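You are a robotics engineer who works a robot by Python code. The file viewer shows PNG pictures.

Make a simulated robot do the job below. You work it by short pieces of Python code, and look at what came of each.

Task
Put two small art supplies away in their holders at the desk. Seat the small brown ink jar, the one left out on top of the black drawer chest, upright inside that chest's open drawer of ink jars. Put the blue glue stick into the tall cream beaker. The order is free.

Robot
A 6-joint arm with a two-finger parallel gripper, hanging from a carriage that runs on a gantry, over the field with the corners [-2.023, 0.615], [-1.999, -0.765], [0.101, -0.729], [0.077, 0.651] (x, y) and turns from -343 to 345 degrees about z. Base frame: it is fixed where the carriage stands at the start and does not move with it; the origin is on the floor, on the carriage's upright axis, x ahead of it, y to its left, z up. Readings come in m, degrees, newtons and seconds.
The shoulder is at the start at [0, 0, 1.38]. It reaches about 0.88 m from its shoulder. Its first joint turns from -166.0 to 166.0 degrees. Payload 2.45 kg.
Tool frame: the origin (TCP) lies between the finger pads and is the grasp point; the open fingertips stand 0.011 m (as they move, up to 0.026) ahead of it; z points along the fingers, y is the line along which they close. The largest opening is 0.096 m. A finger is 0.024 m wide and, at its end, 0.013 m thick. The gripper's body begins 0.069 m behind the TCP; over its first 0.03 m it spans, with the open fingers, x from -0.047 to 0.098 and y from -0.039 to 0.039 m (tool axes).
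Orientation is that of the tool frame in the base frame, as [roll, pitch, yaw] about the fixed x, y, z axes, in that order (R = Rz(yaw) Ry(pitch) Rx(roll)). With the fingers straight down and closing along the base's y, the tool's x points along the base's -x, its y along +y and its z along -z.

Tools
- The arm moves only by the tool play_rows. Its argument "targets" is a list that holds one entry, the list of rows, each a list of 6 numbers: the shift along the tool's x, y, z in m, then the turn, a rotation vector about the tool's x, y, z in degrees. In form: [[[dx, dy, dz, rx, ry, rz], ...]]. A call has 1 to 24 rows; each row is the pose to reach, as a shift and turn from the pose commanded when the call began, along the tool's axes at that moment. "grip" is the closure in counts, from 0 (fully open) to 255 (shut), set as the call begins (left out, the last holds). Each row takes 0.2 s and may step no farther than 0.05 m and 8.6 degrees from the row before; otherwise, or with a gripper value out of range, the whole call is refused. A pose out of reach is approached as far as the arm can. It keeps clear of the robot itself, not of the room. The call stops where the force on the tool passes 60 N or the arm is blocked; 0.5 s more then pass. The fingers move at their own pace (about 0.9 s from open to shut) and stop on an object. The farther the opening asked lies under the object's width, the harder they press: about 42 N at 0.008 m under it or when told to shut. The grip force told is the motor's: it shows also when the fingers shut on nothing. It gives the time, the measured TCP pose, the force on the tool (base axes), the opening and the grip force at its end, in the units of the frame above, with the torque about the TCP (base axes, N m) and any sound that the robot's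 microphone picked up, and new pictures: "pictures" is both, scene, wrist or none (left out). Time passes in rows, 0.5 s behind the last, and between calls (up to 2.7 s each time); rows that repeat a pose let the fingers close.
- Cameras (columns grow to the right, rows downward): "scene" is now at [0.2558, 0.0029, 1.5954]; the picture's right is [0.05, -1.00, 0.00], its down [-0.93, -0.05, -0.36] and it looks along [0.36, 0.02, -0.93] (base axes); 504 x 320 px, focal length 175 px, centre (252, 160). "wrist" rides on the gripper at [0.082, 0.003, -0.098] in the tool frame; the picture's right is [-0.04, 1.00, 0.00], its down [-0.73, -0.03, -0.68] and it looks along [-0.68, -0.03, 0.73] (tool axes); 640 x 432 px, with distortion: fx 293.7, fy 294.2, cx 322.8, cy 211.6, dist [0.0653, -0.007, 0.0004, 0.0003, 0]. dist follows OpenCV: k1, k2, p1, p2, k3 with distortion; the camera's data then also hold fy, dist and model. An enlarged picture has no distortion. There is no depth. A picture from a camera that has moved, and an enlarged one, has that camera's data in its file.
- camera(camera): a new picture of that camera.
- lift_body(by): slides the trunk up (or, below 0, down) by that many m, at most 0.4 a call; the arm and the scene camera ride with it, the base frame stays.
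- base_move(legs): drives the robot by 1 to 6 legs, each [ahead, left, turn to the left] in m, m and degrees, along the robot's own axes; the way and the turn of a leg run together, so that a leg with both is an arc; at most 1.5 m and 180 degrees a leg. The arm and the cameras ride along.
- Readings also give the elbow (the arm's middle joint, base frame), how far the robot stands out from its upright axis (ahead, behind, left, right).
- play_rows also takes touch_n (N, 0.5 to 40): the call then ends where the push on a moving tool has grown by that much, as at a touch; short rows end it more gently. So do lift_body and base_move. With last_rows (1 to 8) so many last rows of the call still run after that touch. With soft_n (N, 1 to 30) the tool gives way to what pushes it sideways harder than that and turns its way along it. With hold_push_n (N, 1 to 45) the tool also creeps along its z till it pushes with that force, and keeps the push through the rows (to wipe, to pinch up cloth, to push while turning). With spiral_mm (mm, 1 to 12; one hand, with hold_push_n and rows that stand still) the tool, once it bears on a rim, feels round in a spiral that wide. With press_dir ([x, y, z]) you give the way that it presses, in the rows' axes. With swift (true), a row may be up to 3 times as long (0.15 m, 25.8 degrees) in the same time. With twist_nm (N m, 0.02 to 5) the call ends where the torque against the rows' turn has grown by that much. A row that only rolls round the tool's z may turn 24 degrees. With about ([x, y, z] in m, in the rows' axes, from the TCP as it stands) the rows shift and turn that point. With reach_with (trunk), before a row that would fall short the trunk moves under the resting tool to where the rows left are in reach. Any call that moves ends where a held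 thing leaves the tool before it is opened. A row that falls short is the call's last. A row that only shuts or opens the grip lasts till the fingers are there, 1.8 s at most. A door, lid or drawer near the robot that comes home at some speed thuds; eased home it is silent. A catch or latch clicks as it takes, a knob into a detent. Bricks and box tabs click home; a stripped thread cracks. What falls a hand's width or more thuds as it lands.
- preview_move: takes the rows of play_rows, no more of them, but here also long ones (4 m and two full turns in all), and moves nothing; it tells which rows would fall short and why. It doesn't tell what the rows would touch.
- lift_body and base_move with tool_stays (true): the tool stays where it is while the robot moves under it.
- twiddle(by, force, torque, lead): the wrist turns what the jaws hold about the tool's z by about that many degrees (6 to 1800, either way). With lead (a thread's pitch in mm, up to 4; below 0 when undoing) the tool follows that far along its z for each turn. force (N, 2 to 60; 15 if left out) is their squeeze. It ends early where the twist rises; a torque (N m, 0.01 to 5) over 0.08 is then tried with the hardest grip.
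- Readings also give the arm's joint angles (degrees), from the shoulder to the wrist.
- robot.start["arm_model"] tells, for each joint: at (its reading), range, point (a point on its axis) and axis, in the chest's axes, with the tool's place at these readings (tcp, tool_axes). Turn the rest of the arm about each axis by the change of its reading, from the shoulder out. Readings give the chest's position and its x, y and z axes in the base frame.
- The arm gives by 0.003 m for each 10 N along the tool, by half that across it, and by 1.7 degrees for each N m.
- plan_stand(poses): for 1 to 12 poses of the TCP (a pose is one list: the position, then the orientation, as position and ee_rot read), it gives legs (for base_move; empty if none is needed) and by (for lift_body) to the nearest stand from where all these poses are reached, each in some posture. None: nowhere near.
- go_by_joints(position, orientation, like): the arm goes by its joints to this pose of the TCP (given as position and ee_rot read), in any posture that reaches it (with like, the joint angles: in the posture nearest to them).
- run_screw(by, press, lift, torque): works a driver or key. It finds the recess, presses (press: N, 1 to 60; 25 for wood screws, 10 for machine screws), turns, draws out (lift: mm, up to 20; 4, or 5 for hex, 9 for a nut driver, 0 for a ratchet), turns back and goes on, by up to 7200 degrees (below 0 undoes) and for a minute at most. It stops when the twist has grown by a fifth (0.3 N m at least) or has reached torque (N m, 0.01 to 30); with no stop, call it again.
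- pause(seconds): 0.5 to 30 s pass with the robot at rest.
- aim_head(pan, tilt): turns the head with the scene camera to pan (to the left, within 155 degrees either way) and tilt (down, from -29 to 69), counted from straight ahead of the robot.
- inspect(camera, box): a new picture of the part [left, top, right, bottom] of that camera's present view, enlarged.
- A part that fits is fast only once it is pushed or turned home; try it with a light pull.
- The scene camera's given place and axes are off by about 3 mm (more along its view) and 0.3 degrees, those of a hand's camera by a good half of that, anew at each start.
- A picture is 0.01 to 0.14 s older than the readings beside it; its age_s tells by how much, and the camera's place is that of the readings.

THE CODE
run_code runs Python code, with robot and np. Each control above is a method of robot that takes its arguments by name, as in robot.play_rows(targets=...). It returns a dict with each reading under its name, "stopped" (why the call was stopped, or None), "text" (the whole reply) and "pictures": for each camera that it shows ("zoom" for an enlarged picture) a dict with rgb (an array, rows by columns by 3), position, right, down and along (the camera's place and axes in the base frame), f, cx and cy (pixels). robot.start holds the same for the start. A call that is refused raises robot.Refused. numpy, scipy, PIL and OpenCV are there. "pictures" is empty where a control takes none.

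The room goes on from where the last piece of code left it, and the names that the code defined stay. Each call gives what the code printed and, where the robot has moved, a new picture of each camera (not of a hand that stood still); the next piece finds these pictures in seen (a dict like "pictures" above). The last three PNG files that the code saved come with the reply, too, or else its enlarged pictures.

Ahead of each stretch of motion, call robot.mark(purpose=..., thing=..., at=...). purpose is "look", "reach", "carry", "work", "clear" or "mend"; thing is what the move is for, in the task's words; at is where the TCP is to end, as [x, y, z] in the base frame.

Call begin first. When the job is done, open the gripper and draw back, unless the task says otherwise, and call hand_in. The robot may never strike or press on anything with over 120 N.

Request:
begin()

```text
The code runs in /workdir/runs/start0.
clock: 0.0
position: [0.4768, -0.4181, 1.1586]
ee_rot: [-180.0, 0.0, -180.0]
wrist_force: [0.3, -0.5, -0.5]
torque: [0.02, 0.0, -0.01]
width: 0.0961
gripper_force: 0.0
joint angles: [41.3, 68.7, 0.0, 46.4, 0.0, -115.0, -41.3]
elbow: [0.2553, -0.227, 1.2867]
trunk travel left (down, up): [-0.574, 0.028]
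robot x, y, heading: [0.002, -0.001, -0.3]
stands out: [0.53, 0.097, 0.114, 0.488]
chest position: [0.0, 0.0007, 1.3801]
chest axes: [[1.0, 0.0, 0.0], [0.0, 1.0, 0.0], [0.0, 0.0, 1.0]]
head pan, tilt: [3.0, 68.8]
at 0 s; pictures: scene, wrist
```

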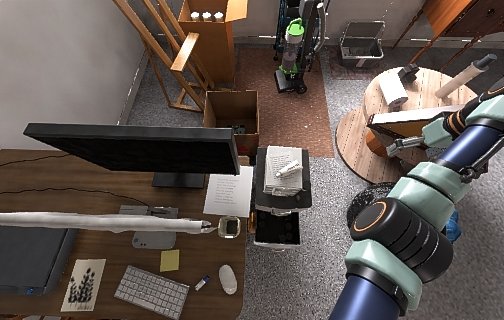

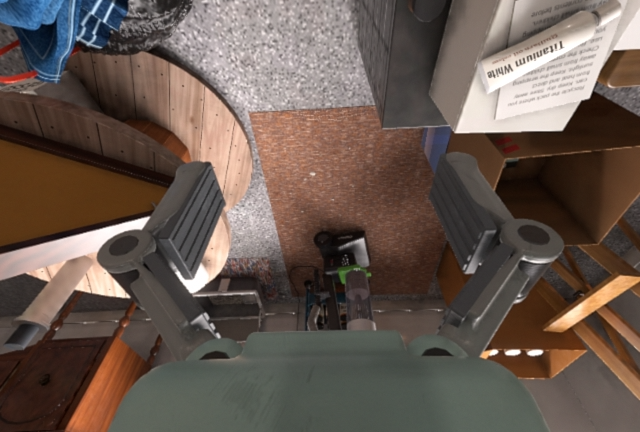

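```python
print(robot.start.keys())
print(robot.start['arm_model'])
from PIL import Image
def sv(p,n): Image.fromarray(p['rgb']).save(n)
a=robot.inspect(camera='scene',box=[240,135,330,260]); A=a['pictures']['zoom']; print(a['text']); sv(A,'a.png')
b=robot.inspect(camera='scene',box=[170,205,260,305]); B=b['pictures']['zoom']; sv(B,'b.png')
c=robot.inspect(camera='scene',box=[0,100,330,320]); C=c['pictures']['zoom']; sv(C,'c.png')
for P in (A,B,C): print({k:(v if k!='rgb' else v.shape) for k,v in P.items()})
```

```text
dict_keys(['stopped', 'text', 'clock', 'position', 'ee_rot', 'wrist_force', 'torque', 'width', 'gripper_force', 'joint angles', 'elbow', 'trunk travel left (down, up)', 'robot x, y, heading', 'stands out', 'chest position', 'chest axes', 'head pan, tilt', 'pictures', 'arm_model'])
{'at': [41.32, 68.66, 0.0, 46.36, -0.01, -115.0, -41.34], 'range': [[-164.0, 164.0], [-66.0, 124.0], [0.0, 0.0], [2.0, 147.0], [-164.0, 164.0], [-115.0, 55.0], [-172.0, 172.0]], 'point': [[0.0, 0.0, 0.1009], [0.0, 0.0, 0.0], [0.0743, -0.0653, -0.0386], [0.2576, -0.2265, -0.0949], [0.3354, -0.2948, -0.0868], [0.4761, -0.4185, 0.0006], [0.4761, -0.4185, -0.0694]], 'axis': [[0.0, 0.0, -1.0], [-0.6602, -0.7511, 0.0], [0.0, 0.0, 0.0], [-0.6602, -0.7511, 0.0], [0.6806, -0.5983, 0.4228], [-0.6603, -0.751, 0.0002], [0.0, -0.0003, -1.0]], 'slides': [False, False, False, False, False, False, False], 'tcp': [0.4761, -0.4186, -0.221], 'tool_axes': [[-1.0, -0.0003, 0.0], [-0.0003, 1.0, -0.0003], [0.0, -0.0003, -1.0]]}
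2.56 times; it has an f, cx and cy of its own
{'position': array([0.2558, 0.0029, 1.5954]), 'right': array([ 0.0531, -0.9986,  0.    ]), 'down': array([-0.9307, -0.0495, -0.3624]), 'along': array([ 0.3618,  0.0192, -0.932 ]), 'f': 448.8, 'cx': 167.5, 'cy': 64.0, 'age_s': 0.049, 'rgb': (320, 504, 3)}
{'position': array([0.2558, 0.0029, 1.5954]), 'right': array([ 0.0531, -0.9986,  0.    ]), 'down': array([-0.9307, -0.0495, -0.3624]), 'along': array([ 0.3618,  0.0192, -0.932 ]), 'f': 561.0, 'cx': 370.4, 'cy': -144.0, 'age_s': 0.049, 'rgb': (320, 504, 3)}
{'position': array([0.2558, 0.0029, 1.5954]), 'right': array([ 0.0531, -0.9986,  0.    ]), 'down': array([-0.9307, -0.0495, -0.3624]), 'along': array([ 0.3618,  0.0192, -0.932 ]), 'f': 255.0, 'cx': 366.5, 'cy': 87.3, 'age_s': 0.049, 'rgb': (320, 504, 3)}
at 0 s; pictures: a.png, b.png, c.png
```

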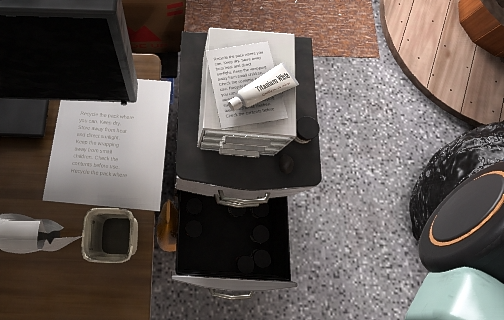

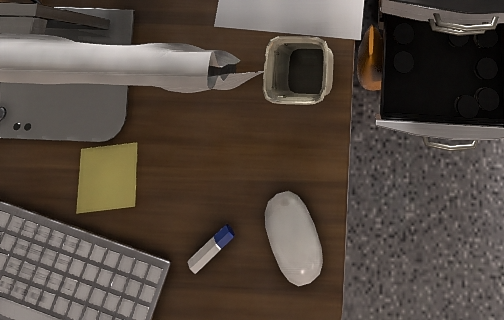

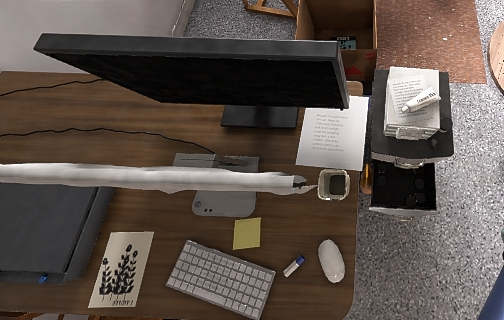

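```python
import cv2
def zoom(cam,box,name,gamma=1.0,scale=2):
    r=robot.inspect(camera=cam,box=box); P=r['pictures']['zoom']
    im=(255*(P['rgb']/255.)**gamma).astype(np.uint8)
    im=cv2.resize(im,None,fx=scale,fy=scale,interpolation=cv2.INTER_CUBIC)
    Image.fromarray(im).save(name)
    print(name,r['text'],P['f'],P['cx'],P['cy'])
    return P
Z1=zoom('scene',[250,172,330,224],'a.png',0.5)
Z2=zoom('scene',[238,203,318,255],'b.png',0.45)
Z3=zoom('scene',[170,255,250,307],'c.png',0.8)
```

```text
a.png 6.15 times; it has an f, cx and cy of its own 1078.8 18.2 -73.8
b.png 6.15 times; it has an f, cx and cy of its own 1078.8 92.0 -264.6
c.png 6.15 times; it has an f, cx and cy of its own 1078.8 510.5 -584.6
at 0 s; pictures: a.png, b.png, c.png
```

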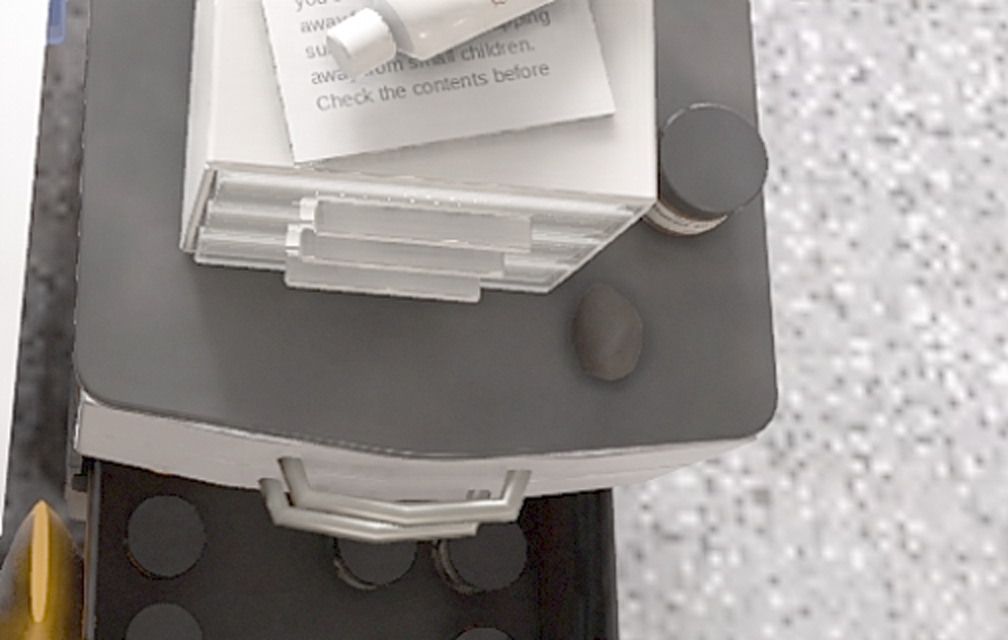

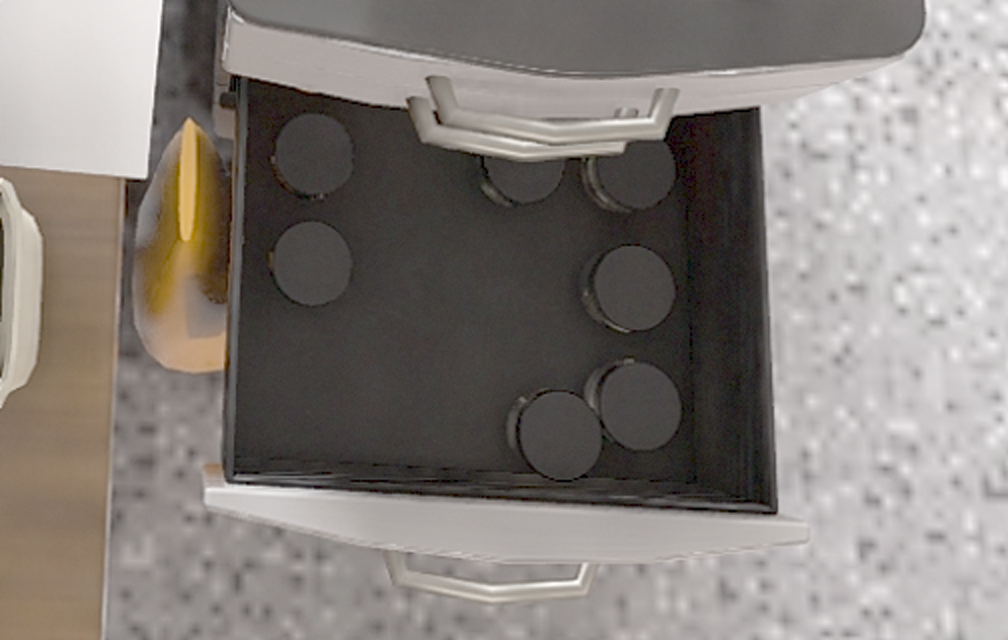

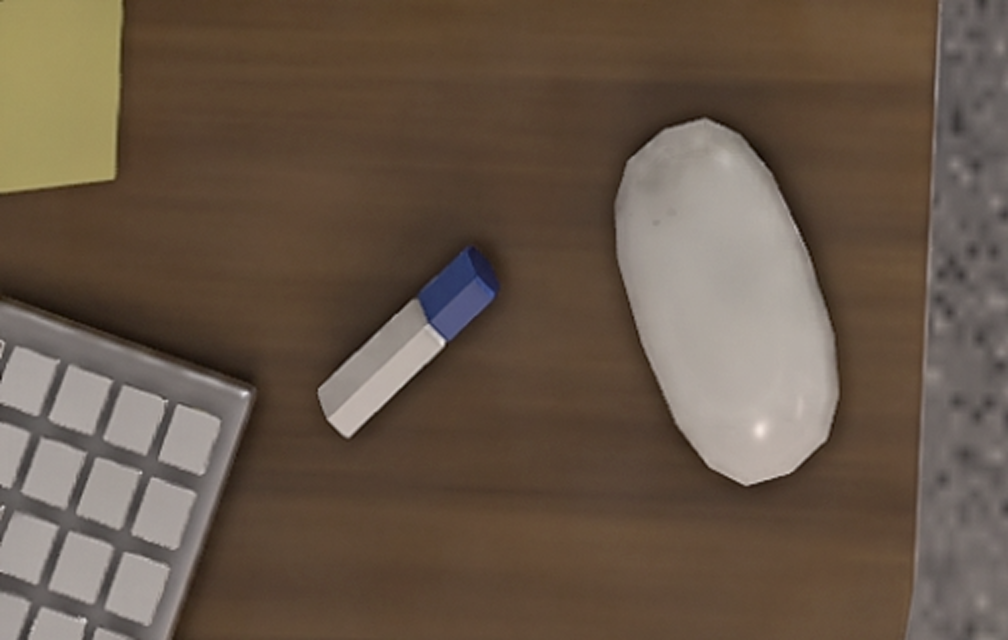

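```python
Z4=zoom('scene',[0,262,80,314],'a.png',0.7)
Z5=zoom('scene',[185,202,265,254],'b.png',0.7)
Z6=zoom('wrist',[340,0,640,200],'c.png',0.7)
print({k:(v if k!='rgb' else v.shape) for k,v in Z6.items()})
W0=robot.start['pictures']['wrist'];S0=robot.start['pictures']['scene']
print({k:(v if k!='rgb' else v.shape) for k,v in W0.items()})
```

```text
a.png 6.15 times; it has an f, cx and cy of its own 1078.8 1550.8 -627.7
b.png 6.15 times; it has an f, cx and cy of its own 1078.8 418.2 -258.5
c.png 2.24 times; it has an f, cx and cy of its own 658.2 -33.8 459.7
{'position': array([ 0.3952, -0.4143,  1.2584]), 'right': array([ 4.010e-02,  9.992e-01, -3.000e-04]), 'down': array([ 0.7335, -0.0293,  0.679 ]), 'along': array([ 0.6785, -0.0275, -0.7341]), 'f': 658.2, 'cx': -33.8, 'cy': 459.7, 'age_s': 0.052, 'rgb': (435, 640, 3)}
{'position': array([ 0.3952, -0.4143,  1.2584]), 'right': array([ 4.010e-02,  9.992e-01, -3.000e-04]), 'down': array([ 0.7335, -0.0293,  0.679 ]), 'along': array([ 0.6785, -0.0275, -0.7341]), 'f': 293.7, 'cx': 322.8, 'cy': 211.6, 'fy': 294.2, 'dist': array([ 0.0653, -0.007 ,  0.0004,  0.0003,  0.    ]), 'model': 'radial', 'age_s': 0.052, 'rgb': (432, 640, 3)}
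at 0 s; pictures: a.png, b.png, c.png
```

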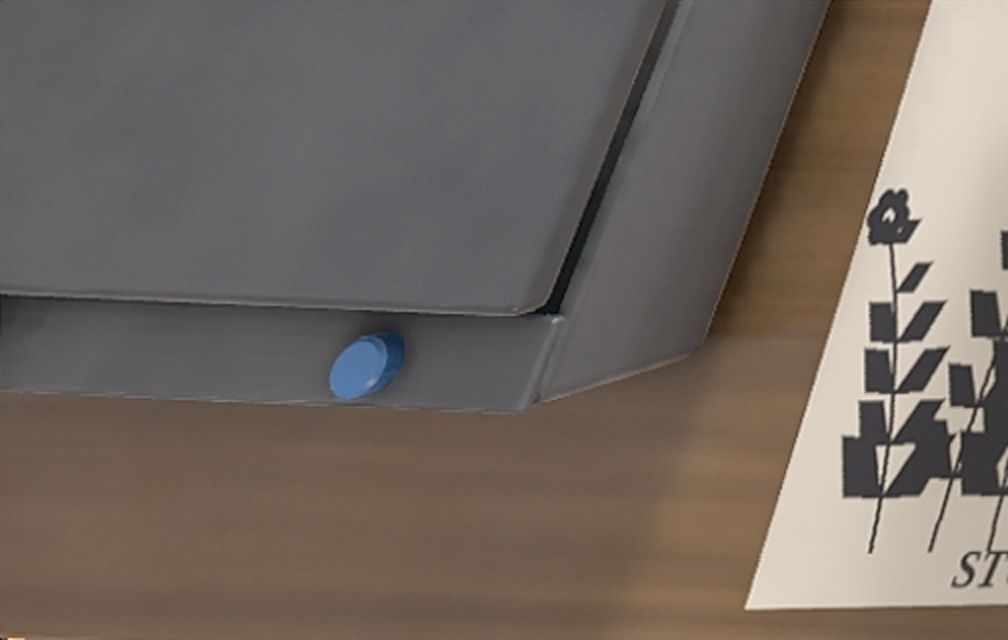

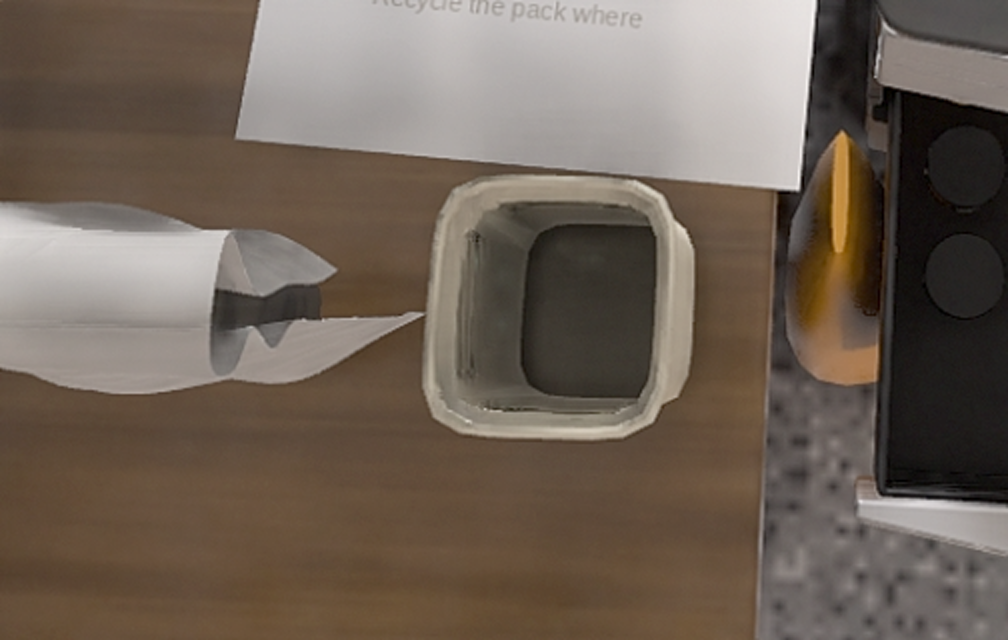

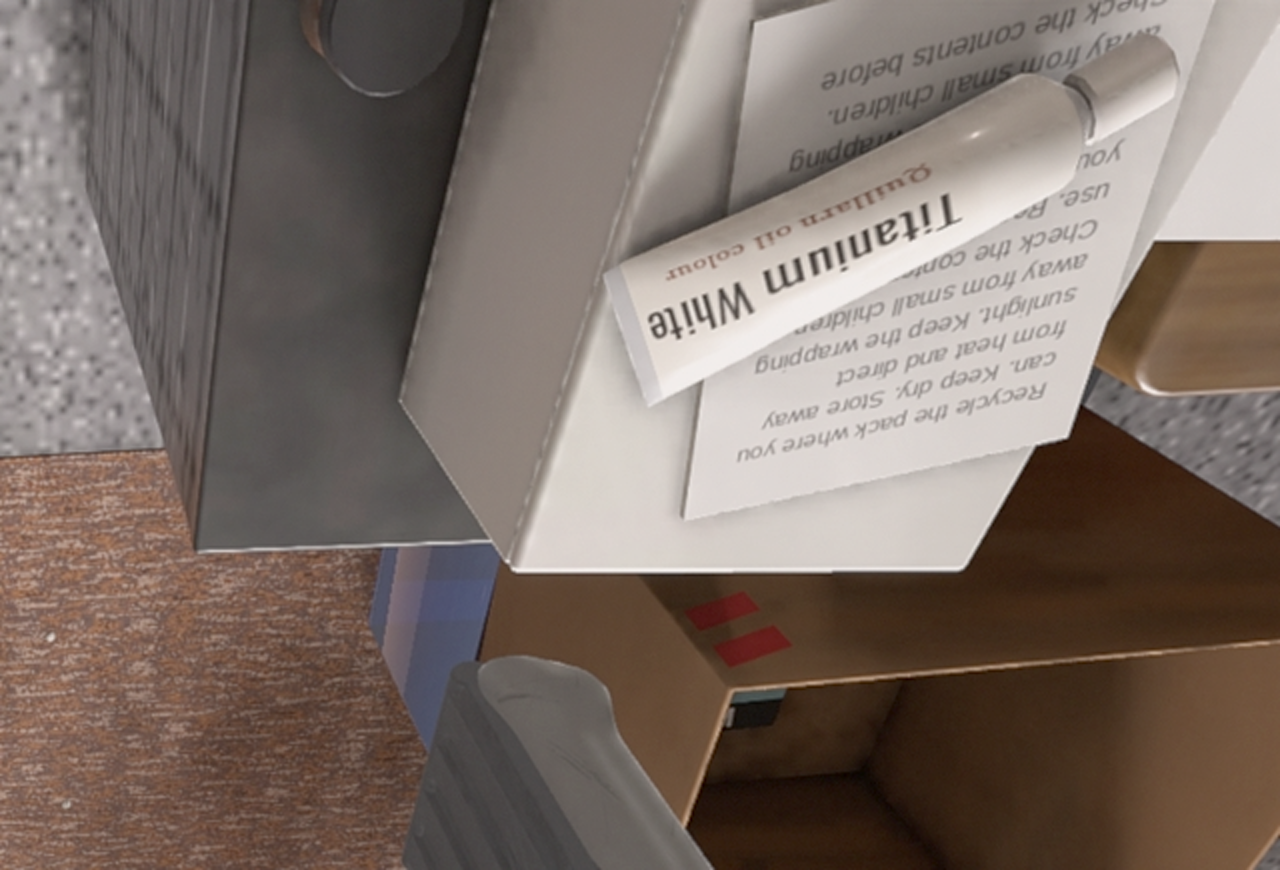

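```python
def ray(P,u,v,s=1):
    if s!=1: u=(u+0.5)/s-0.5; v=(v+0.5)/s-0.5
    if 'dist' in P and P['dist'] is not None:
        K=np.array([[P['f'],0,P['cx']],[0,P.get('fy',P['f']),P['cy']],[0,0,1.]])
        x,y=cv2.undistortPoints(np.array([[[u,v]]],float),K,np.array(P['dist'],float))[0,0]
    else: x=(u-P['cx'])/P['f']; y=(v-P['cy'])/P['f']
    d=np.array(P['along'])+x*np.array(P['right'])+y*np.array(P['down'])
    return np.array(P['position']),d/np.linalg.norm(d)
def tri(*rs):
    A=np.zeros((3,3));b=np.zeros(3)
    for o,d in rs:
        M=np.eye(3)-np.outer(d,d);A+=M;b+=M@o
    p=np.linalg.solve(A,b)
    return p.round(4),[round(float(np.linalg.norm(np.cross(p-o,d))),4) for o,d in rs]
def onz(r,z):
    o,d=r; return (o+d*(z-o[2])/d[2]).round(4)
def proj(P,p,s=1):
    q=np.array(p)-P['position']; z=q@P['along']; x=q@P['right']/z;y=q@P['down']/z
    if 'dist' in P:
        k=P['dist'];r2=x*x+y*y;f=1+k[0]*r2+k[1]*r2*r2; x*=f;y*=f
    return np.array([(P['cx']+P['f']*x+.5)*s-.5,(P['cy']+P.get('fy',P['f'])*y+.5)*s-.5])
Z7=zoom('scene',[240,138,320,190],'a.png',0.7)
Z8=zoom('scene',[90,185,230,275],'b.png',0.7)
Z9=zoom('wrist',[390,0,500,72],'c.png',0.6)
```

```text
a.png 6.15 times; it has an f, cx and cy of its own 1078.8 79.7 135.4
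b.png 3.56 times; it has an f, cx and cy of its own 623.3 579.1 -88.9
c.png 6.02 times; it has an f, cx and cy of its own 1768.5 -391.8 1239.7
at 0 s; pictures: a.png, b.png, c.png
```

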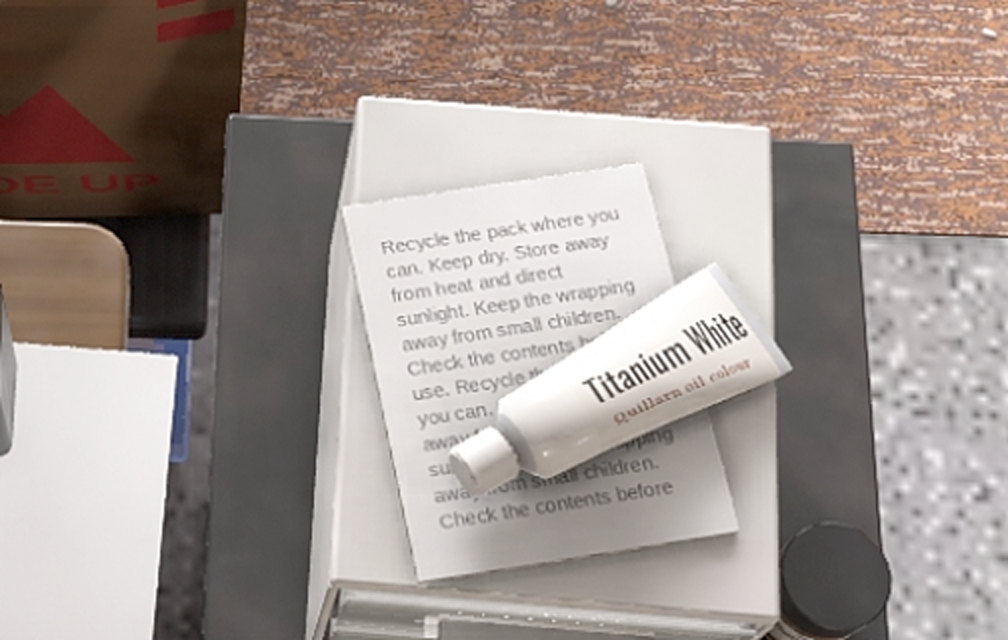

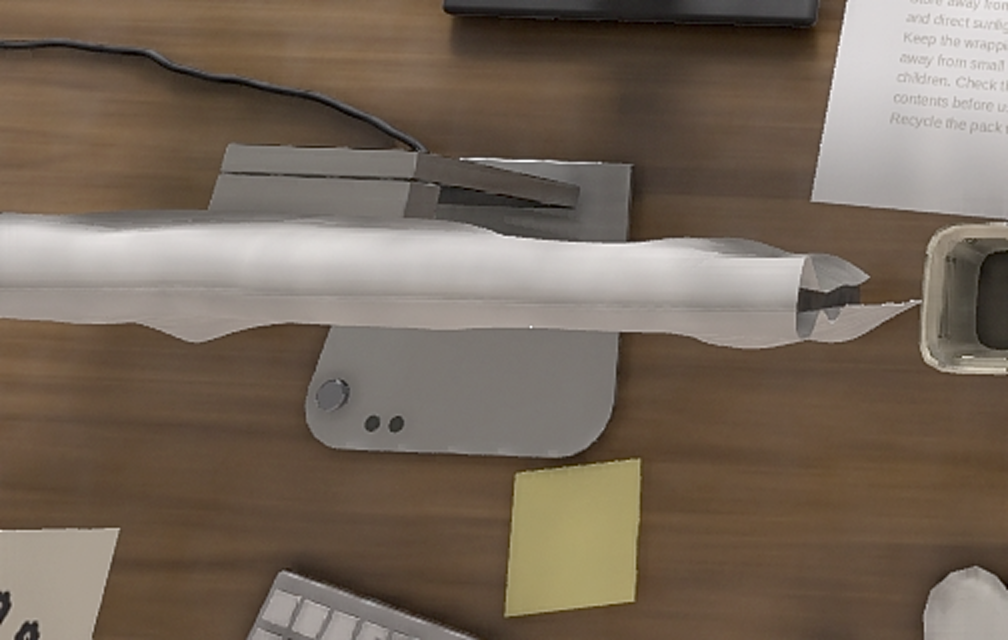

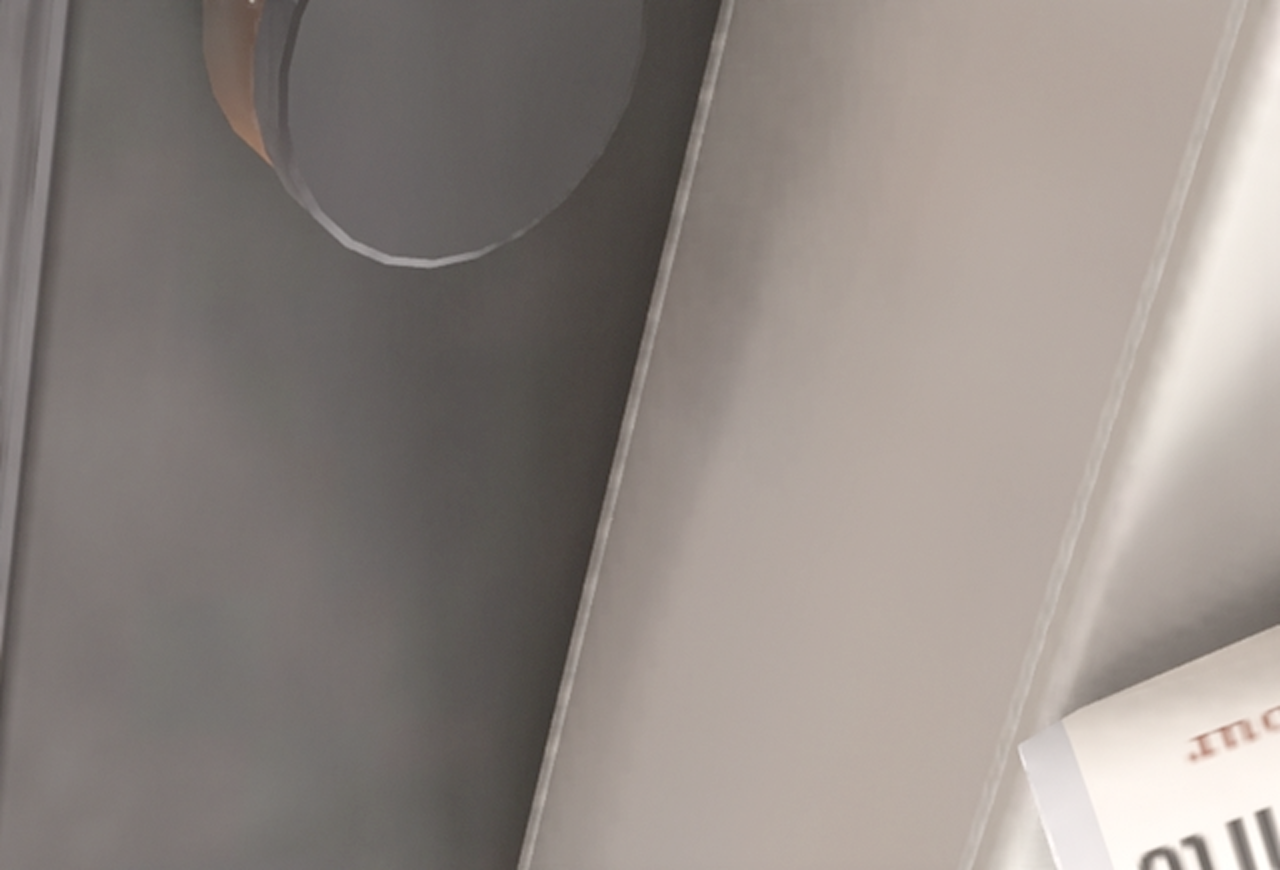

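```python
print('chest BR',tri(ray(Z7,852,144,2),ray(Z6,198,550,2)))
print('tray BR top',tri(ray(Z7,769,128,2),ray(Z6,512,570,2)))
print('tray BL top',tri(ray(Z7,360,97,2),ray(Z6,963,571,2)))
print('paper BR',tri(ray(Z7,640,163,2),ray(Z6,686,519,2)))
print('paper FR',tri(ray(Z7,737,531,2),ray(Z6,753,21,2)))
print('tube c1',tri(ray(Z7,792,368,2),ray(Z6,605,272,2)))
print('tube c2',tri(ray(Z7,716,262,2),ray(Z6,650,406,2)))
# desk back edge
for z in (0.7,0.72,0.74,0.76,0.78):
    print(z,onz(ray(Z7,40,221,2),z),onz(ray(Z6,1220,394,2),z),onz(ray(Z7,100,348,2),z),onz(ray(Z6,1220,240,2),z))
```

```text
chest BR (array([ 0.6968, -0.2993,  0.6738]), [0.0018, 0.0018])
tray BR top (array([ 0.6289, -0.2169,  0.8277]), [0.002, 0.002])
tray BL top (array([ 0.6346, -0.0564,  0.8281]), [0.0028, 0.0028])
paper BR (array([ 0.6089, -0.1647,  0.833 ]), [0.0022, 0.0022])
paper FR (array([ 0.465 , -0.1957,  0.8315]), [0.0024, 0.0024])
tube c1 (array([ 0.5268, -0.218 ,  0.8356]), [0.002, 0.002])
tube c2 (array([ 0.5678, -0.1915,  0.8361]), [0.0022, 0.0022])
0.7 [0.6247 0.0764 0.7   ] [0.631  0.1194 0.7   ] [0.5659 0.0457 0.7   ] [0.5696 0.0821 0.7   ]
0.72 [0.6165 0.0748 0.72  ] [0.6226 0.1003 0.72  ] [0.559  0.0447 0.72  ] [0.5633 0.0643 0.72  ]
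0.74 [0.6083 0.0732 0.74  ] [0.6141 0.0812 0.74  ] [0.5521 0.0438 0.74  ] [0.5571 0.0465 0.74  ]
0.76 [0.6    0.0715 0.76  ] [0.6057 0.0621 0.76  ] [0.5451 0.0428 0.76  ] [0.5508 0.0288 0.76  ]
0.78 [0.5918 0.0699 0.78  ] [0.5972 0.0429 0.78  ] [0.5382 0.0419 0.78  ] [0.5446 0.011  0.78  ]
at 0 s; pictures: none, as the robot has not moved
```

```python
from scipy.optimize import least_squares
def circ(P,pts,z,s=2):
    q=np.array([onz(ray(P,u,v,s),z)[:2] for u,v in pts])
    r=least_squares(lambda c:np.linalg.norm(q-c[:2],axis=1)-c[2],[*q.mean(0),0.02])
    return r.x.round(4),round(float(np.abs(r.fun).max()),4)
p1=[(712,103),(767,160),(716,217),(661,162),(750,118),(675,122)]
p9=[(310,0),(289,90),(300,170),(345,238),(420,260),(500,244),(570,195),(620,115),(643,30)]
for z in (0.71,0.72,0.73,0.74,0.75,0.76): print(z,circ(Z1,p1,z),circ(Z9,p9,z))
print('tray base', onz(ray(Z6,402,402,2),0.674),onz(ray(Z6,494,0,2),0.674),onz(ray(Z1,551,291,2),0.674),onz(ray(Z1,183,247,2),0.674))
print('tray top', onz(ray(Z1,657,197,2),0.828),onz(ray(Z1,207,163,2),0.828))
print('chest top', [onz(ray(Z1,*p,2),0.674) for p in [(776,400),(755,437),(480,456),(85,395),(750,0)]])
print('eraser', [onz(ray(Z1,*p,2),0.685) for p in [(605,282),(608,380),(572,330),(643,330)]])
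print('jar bottom', onz(ray(Z1,690,238,2),0.674),onz(ray(Z1,645,215,2),0.674))
for z in (0.3,0.35,0.4,0.45,0.5):
    print(z,circ(Z2,[(313,222),(353,264),(313,306),(273,264)],z),circ(Z2,[(633,244),(675,288),(633,331),(593,288)],z))
```

```text
0.71 (array([ 0.4774, -0.2689,  0.0232]), 0.0018) (array([ 0.4827, -0.2563,  0.0224]), 0.0004)
0.72 (array([ 0.4749, -0.2658,  0.0229]), 0.0017) (array([ 0.4811, -0.2592,  0.022 ]), 0.0003)
0.73 (array([ 0.4725, -0.2628,  0.0227]), 0.0017) (array([ 0.4795, -0.2621,  0.0216]), 0.0003)
0.74 (array([ 0.4699, -0.2597,  0.0224]), 0.0017) (array([ 0.4779, -0.265 ,  0.0212]), 0.0003)
0.75 (array([ 0.4674, -0.2566,  0.0222]), 0.0017) (array([ 0.4763, -0.2678,  0.0208]), 0.0003)
0.76 (array([ 0.4649, -0.2536,  0.0219]), 0.0016) (array([ 0.4747, -0.2707,  0.0204]), 0.0003)
tray base [ 0.6311 -0.2158  0.674 ] [ 0.4837 -0.2118  0.674 ] [ 0.4257 -0.2067  0.674 ] [ 0.4362 -0.0501  0.674 ]
tray top [ 0.4331 -0.2108  0.828 ] [ 0.4369 -0.0491  0.828 ]
chest top [array([ 0.3854, -0.299 ,  0.674 ]), array([ 0.3699, -0.2892,  0.674 ]), array([ 0.3562, -0.1752,  0.674 ]), array([ 0.3721, -0.0111,  0.674 ]), array([ 0.56  , -0.2997,  0.674 ])]
eraser [array([ 0.4287, -0.227 ,  0.685 ]), array([ 0.3883, -0.2266,  0.685 ]), array([ 0.408 , -0.2124,  0.685 ]), array([ 0.4095, -0.242 ,  0.685 ])]
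jar bottom [ 0.4516 -0.267   0.674 ] [ 0.4605 -0.2482  0.674 ]
0.3 (array([ 0.2839, -0.0682,  0.0224]), 0.0001) (array([ 0.2811, -0.2486,  0.023 ]), 0.0001)
0.35 (array([ 0.2828, -0.0654,  0.0215]), 0.0002) (array([ 0.2801, -0.2389,  0.0221]), 0.0)
0.4 (array([ 0.2818, -0.0627,  0.0207]), 0.0002) (array([ 0.2791, -0.2292,  0.0212]), 0.0)
0.45 (array([ 0.2807, -0.06  ,  0.0198]), 0.0001) (array([ 0.2781, -0.2194,  0.0203]), 0.0001)
0.5 (array([ 0.2796, -0.0572,  0.0189]), 0.0001) (array([ 0.2772, -0.2097,  0.0194]), 0.0)
at 0 s; pictures: none, as the robot has not moved
```

```python
Za=zoom('scene',[320,50,504,250],'a.png',0.8)
Zb=zoom('wrist',[0,0,320,320],'b.png',0.8)
Zc=zoom('scene',[100,240,330,320],'c.png',0.7)
```

```text
a.png 1.60 times; it has an f, cx and cy of its own 280.5 100.8 176.0
b.png 1.39 times; it has an f, cx and cy of its own 409.1 437.6 285.7
c.png 2.19 times; it has an f, cx and cy of its own 384.2 333.1 -30.6
at 0 s; pictures: a.png, b.png, c.png
```

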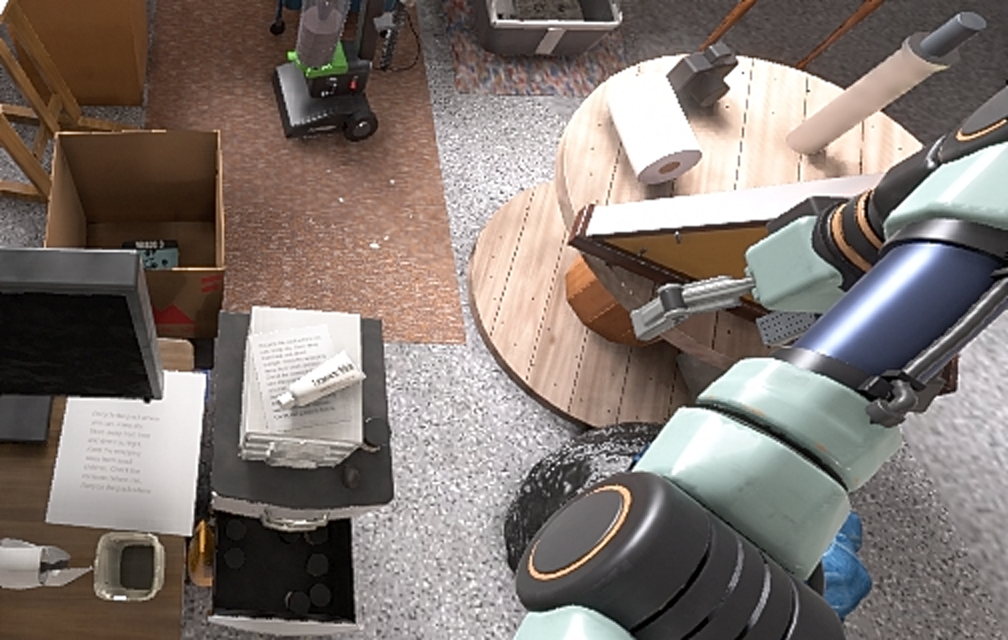

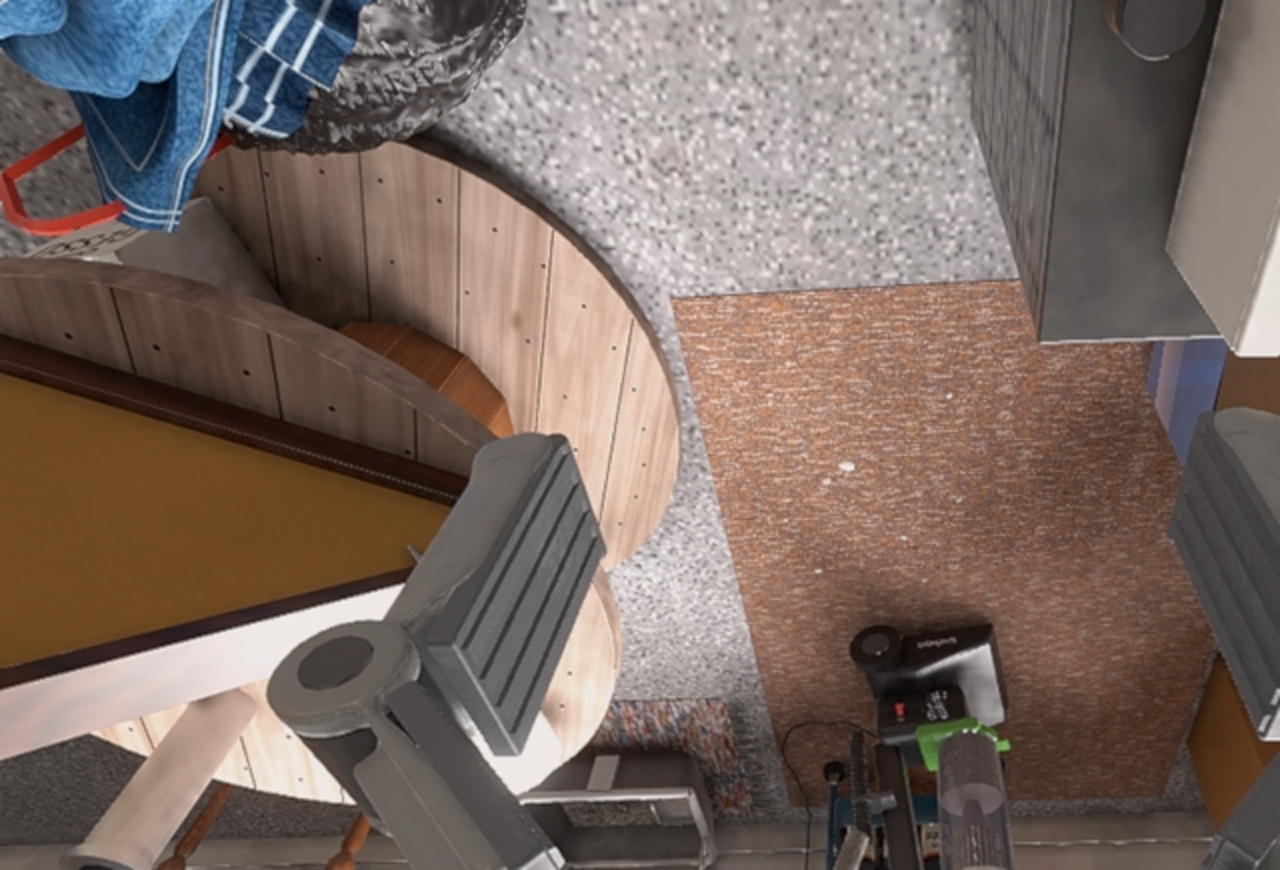

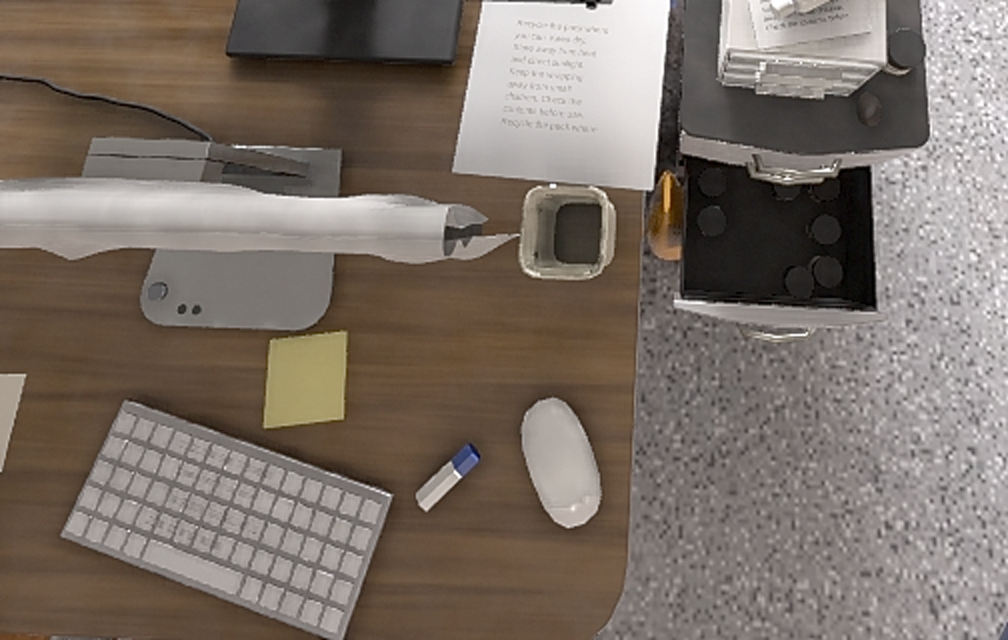

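```python
from scipy.spatial.transform import Rotation as Rot, Slerp
AM=robot.start['arm_model']
q0=np.array(AM['at']);PT=np.array(AM['point']);AX=np.array(AM['axis']);RG=np.array(AM['range'])
def fk(q):
    R=np.eye(3);t=np.zeros(3);pts=[]
    for i in range(7):
        pts.append(R@PT[i]+t)
        if i==2: continue
        Ri=Rot.from_rotvec(AX[i]/np.linalg.norm(AX[i])*np.radians(q[i]-q0[i])).as_matrix()
        t=t+R@(PT[i]-Ri@PT[i]);R=R@Ri
    return R@np.array(AM['tcp'])+t,R@np.array(AM['tool_axes']).T,np.array(pts)
idx=[0,1,3,4,5,6]
def ik(p,Rm,chest,qi=None):
    qi=q0 if qi is None else np.array(qi)
    def f(x):
        q=np.zeros(7);q[idx]=x;a,b,_=fk(q)
        return np.r_[(a+chest-p)*100,Rot.from_matrix(b@Rm.T).as_rotvec()*30]
    r=least_squares(f,np.clip(qi[idx],RG[idx,0]+.1,RG[idx,1]-.1),bounds=(RG[idx,0],RG[idx,1]))
    q=np.zeros(7);q[idx]=r.x
    return q.round(1),round(float(np.linalg.norm(r.fun)),2),(fk(q)[2][[3,5]]+chest).round(3)
def ori(yaw,lean=0):
    # yaw: heading of tool x in base; lean>0: the hand's body leans toward tool +x
    c,s=np.cos(np.radians(yaw)),np.sin(np.radians(yaw))
    x=np.array([c,s,0]);z=np.array([0,0,-1.]);R=np.c_[x,np.cross(z,x),z]
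    return R@Rot.from_euler('y',-lean,degrees=True).as_matrix()
print(ori(270,12).round(2))
print('stick',onz(ray(Z3,333,415,2),0.75),onz(ray(Z3,483,270,2),0.75))
for z in (0.745,0.84,0.88): print('beaker',z,[onz(ray(Z5,*p,2),z) for p in [(428,305),(680,305),(555,174),(550,440),(524,305),(694,305),(590,224),(590,397)]])
print('desk edge',onz(ray(Z5,768,400,2),0.742))
for z in (0.27,0.38,0.42): print('drawer',z,[onz(ray(Z2,*p,2),z) for p in [(234,470),(770,508),(692,480),(245,85),(500,500),(500,600)]])
print('handle',onz(ray(Z1,420,522,2),0.61),onz(ray(Z1,400,541,2),0.48))
for ch in ([-0.1,-0.2,1.08],[-0.05,-0.2,1.1],[-0.05,-0.18,1.12]):
    print(ch)
    for n,p,R in [('now',[0.4768,-0.418,1.1586],ori(180)),('pre',[0.476,-0.29,0.85],ori(270,12)),('jar',[0.476,-0.263,0.712],ori(270,12)),('over',[0.24,-0.2,0.76],ori(270,12)),('drawer',[0.24,-0.14,0.31],ori(270,12)),('stick',[0.04,0.19,0.75],ori(130,0)),('stick2',[0.04,0.19,0.75],ori(310,0)),('beak',[0.26,0.09,0.95],ori(270,0))]:
        q,e,el=ik(np.array(p),R,np.array(ch));print(' ',n,q,e,el.tolist())
```

```text
[[-0.   -1.    0.  ]
 [-0.98  0.    0.21]
 [-0.21  0.   -0.98]]
stick [0.0171 0.2157 0.75  ] [0.0598 0.1725 0.75  ]
beaker 0.745 [array([0.2537, 0.1536, 0.745 ]), array([0.2586, 0.0609, 0.745 ]), array([0.3021, 0.1115, 0.745 ]), array([0.2108, 0.1041, 0.745 ]), array([0.2556, 0.1183, 0.745 ]), array([0.2589, 0.0557, 0.745 ]), array([0.285 , 0.0967, 0.745 ]), array([0.2258, 0.0911, 0.745 ])]
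beaker 0.84 [array([0.2539, 0.1368, 0.84  ]), array([0.2583, 0.0544, 0.84  ]), array([0.2969, 0.0994, 0.84  ]), array([0.2158, 0.0928, 0.84  ]), array([0.2556, 0.1054, 0.84  ]), array([0.2586, 0.0498, 0.84  ]), array([0.2818, 0.0862, 0.84  ]), array([0.2291, 0.0812, 0.84  ])]
beaker 0.88 [array([0.254 , 0.1297, 0.88  ]), array([0.2582, 0.0517, 0.88  ]), array([0.2947, 0.0943, 0.88  ]), array([0.2179, 0.088 , 0.88  ]), array([0.2556, 0.1   , 0.88  ]), array([0.2584, 0.0474, 0.88  ]), array([0.2804, 0.0818, 0.88  ]), array([0.2305, 0.0771, 0.88  ])]
desk edge [0.2281 0.0265 0.742 ]
drawer 0.27 [array([ 0.1741, -0.0292,  0.27  ]), array([ 0.1707, -0.3273,  0.27  ]), array([ 0.1826, -0.2845,  0.27  ]), array([ 0.382 , -0.0264,  0.27  ]), array([ 0.1668, -0.1776,  0.27  ]), array([ 0.1172, -0.1776,  0.27  ])]
drawer 0.38 [array([ 0.1809, -0.0265,  0.38  ]), array([ 0.1778, -0.2999,  0.38  ]), array([ 0.1887, -0.2606,  0.38  ]), array([ 0.3715, -0.024 ,  0.38  ]), array([ 0.1742, -0.1626,  0.38  ]), array([ 0.1287, -0.1626,  0.38  ])]
drawer 0.42 [array([ 0.1834, -0.0256,  0.42  ]), array([ 0.1804, -0.2899,  0.42  ]), array([ 0.1909, -0.252 ,  0.42  ]), array([ 0.3677, -0.0231,  0.42  ]), array([ 0.1769, -0.1571,  0.42  ]), array([ 0.1329, -0.1571,  0.42  ])]
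handle [ 0.3337 -0.1608  0.61  ] [ 0.3345 -0.1724  0.48  ]
[-0.1, -0.2, 1.08]
  now [  20.7  114.9    0.     2.7    0.  -115.   -20.7] 2.2 [[0.186, -0.308, 1.262], [0.454, -0.409, 1.371]]
  pre [  13.2   67.3    0.    44.    13.3 -115.   -98.1] 4.24 [[0.232, -0.278, 0.977], [0.52, -0.346, 1.054]]
  jar [  10.7   47.6    0.    60.6   12.6 -110.   -96.6] 0.0 [[0.181, -0.253, 0.868], [0.476, -0.309, 0.929]]
  over [ 6.800e+00  1.000e-01  0.000e+00  1.298e+02  1.610e+01 -1.150e+02
 -8.640e+01] 11.1 [[-0.063, -0.204, 0.726], [0.192, -0.235, 0.893]]
  drawer [ -2.3  15.4   0.   35.1  15.5 -51.  -97.5] 0.0 [[0.029, -0.195, 0.748], [0.24, -0.186, 0.527]]
  stick [ -70.2   15.4    0.   111.5    0.  -115.   120.2] 9.36 [[-0.056, -0.078, 0.748], [0.033, 0.171, 0.902]]
  stick2 [ -70.3   15.4    0.   111.5    0.  -115.   -59.7] 9.36 [[-0.056, -0.078, 0.748], [0.033, 0.171, 0.902]]
  beak [ -38.9   97.7    0.     2.     0.  -115.   -51.1] 15.43 [[0.169, 0.017, 1.164], [0.408, 0.209, 1.179]]
[-0.05, -0.2, 1.1]
  now [  22.5  114.2    0.     2.     0.  -115.   -22.5] 3.19 [[0.235, -0.318, 1.278], [0.501, -0.428, 1.38]]
  pre [  14.4   58.5    0.    54.5   14.3 -115.   -98.5] 8.12 [[0.261, -0.28, 0.946], [0.546, -0.352, 1.031]]
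  jar [  11.7   37.4    0.    75.8   13.  -115.   -96.4] 0.19 [[0.189, -0.25, 0.841], [0.477, -0.309, 0.927]]
  over [   7.4   -9.9    0.   138.    15.  -115.   -88. ] 9.89 [[-0.075, -0.197, 0.745], [0.185, -0.23, 0.904]]
  drawer [ -2.7   8.1   0.   40.7  15.9 -49.3 -97.7] 0.0 [[0.036, -0.196, 0.755], [0.24, -0.186, 0.527]]
  stick [ -77.    12.2    0.   113.5    0.  -115.   127. ] 8.31 [[-0.025, -0.093, 0.762], [0.035, 0.169, 0.909]]
  stick2 [ -77.    12.1    0.   113.6    0.  -115.   -53. ] 8.32 [[-0.025, -0.093, 0.762], [0.035, 0.169, 0.909]]
  beak [ -43.1   95.1    0.     2.     0.  -115.   -46.9] 18.82 [[0.205, 0.039, 1.168], [0.429, 0.248, 1.169]]
[-0.05, -0.18, 1.12]
  now [  24.3  112.6    0.     2.     0.  -115.   -24.3] 2.5 [[0.235, -0.309, 1.29], [0.501, -0.429, 1.383]]
  pre [  16.4   54.5    0.    59.1   14.1 -115.  -100.4] 6.89 [[0.247, -0.267, 0.944], [0.528, -0.35, 1.032]]
  jar [  13.8   37.2    0.    72.6   12.6 -112.2  -99.3] 0.0 [[0.186, -0.238, 0.86], [0.476, -0.309, 0.929]]
  over [  11.3   -9.2    0.   134.9   14.6 -115.   -92.6] 8.85 [[-0.07, -0.176, 0.765], [0.193, -0.229, 0.913]]
  drawer [   1.2   16.4    0.    21.    19.2  -39.2 -106.3] 0.0 [[0.085, -0.183, 0.791], [0.24, -0.186, 0.527]]
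  stick [ -76.3    8.1    0.   116.4    0.  -115.   126.3] 7.29 [[-0.03, -0.096, 0.775], [0.034, 0.167, 0.917]]
  stick2 [ -76.3    8.1    0.   116.4    0.  -115.   -53.7] 7.3 [[-0.03, -0.097, 0.775], [0.034, 0.167, 0.917]]
  beak [ -41.1   92.9    0.     2.     0.  -115.   -48.9] 20.04 [[0.215, 0.051, 1.175], [0.446, 0.252, 1.164]]
at 0 s; pictures: none, as the robot has not moved
```

```python
th=np.radians(30);M=np.array([[np.sin(th)/th,-(1-np.cos(th))/th],[(1-np.cos(th))/th,np.sin(th)/th]])
leg=np.linalg.solve(M,[-0.10,-0.20]);print(leg)
robot.mark(purpose='reach',thing='small brown ink jar',at=[0.52,-0.324,1.159])
r=robot.base_move(legs=[[float(leg[0]),float(leg[1]),30.0]]);print(r['text'])
```

```text
[-0.15006474 -0.16922978]
clock: 2.0
position: [0.5254, -0.3259, 1.1594]
ee_rot: [180.0, 0.1, -150.0]
wrist_force: [0.1, -0.5, 0.5]
torque: [-0.02, 0.01, 0.02]
width: 0.0961
gripper_force: 0.0
joint angles: [41.3, 68.7, 0.0, 46.4, 0.0, -115.0, -41.3]
elbow: [0.2368, -0.2688, 1.2872]
trunk travel left (down, up): [-0.574, 0.028]
robot x, y, heading: [-0.0953, -0.2005, 30.1]
stands out: [0.53, 0.097, 0.114, 0.488]
chest position: [-0.0972, -0.2019, 1.3803]
chest axes: [[0.8654, 0.5011, 0.0], [-0.5011, 0.8654, 0.0], [0.0, 0.0, 1.0]]
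head pan, tilt: [3.0, 68.8]
at 2 s; pictures: scene, wrist
```

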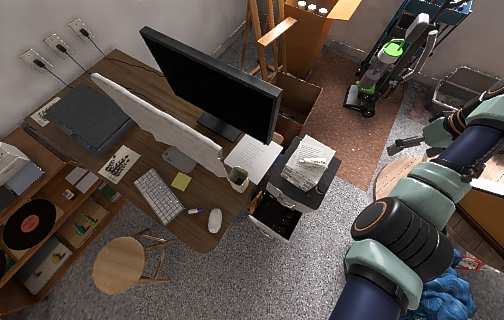

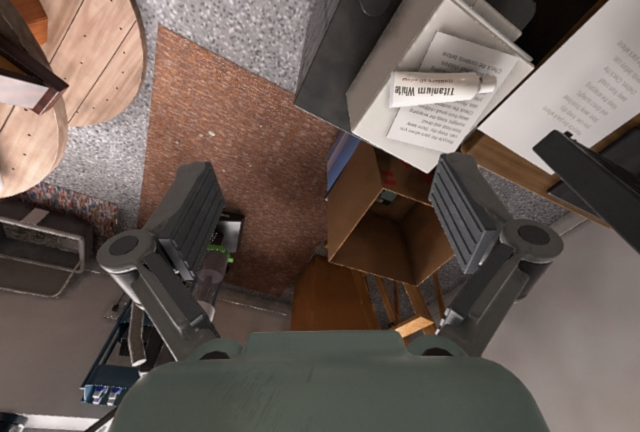

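```python
Y1=zoom('scene',[195,140,275,198],'a.png',0.7)
Y2=zoom('scene',[236,190,320,244],'b.png',0.45)
Y3=zoom('scene',[268,162,348,214],'c.png',0.55)
print({k:(v if k!='rgb' else v.shape) for k,v in Y1.items()})
```

```text
a.png 5.52 times; it has an f, cx and cy of its own 967.2 345.8 110.3
b.png 5.93 times; it has an f, cx and cy of its own 1038.9 97.9 -177.8
c.png 6.15 times; it has an f, cx and cy of its own 1078.8 -92.6 -12.3
{'position': array([ 0.1233, -0.0711,  1.5954]), 'right': array([ 0.5463, -0.8376,  0.    ]), 'down': array([-0.7806, -0.5092, -0.3624]), 'along': array([ 0.3035,  0.198 , -0.932 ]), 'f': 967.2, 'cx': 345.8, 'cy': 110.3, 'age_s': 0.045, 'rgb': (320, 504, 3)}
at 2 s; pictures: a.png, b.png, c.png
```

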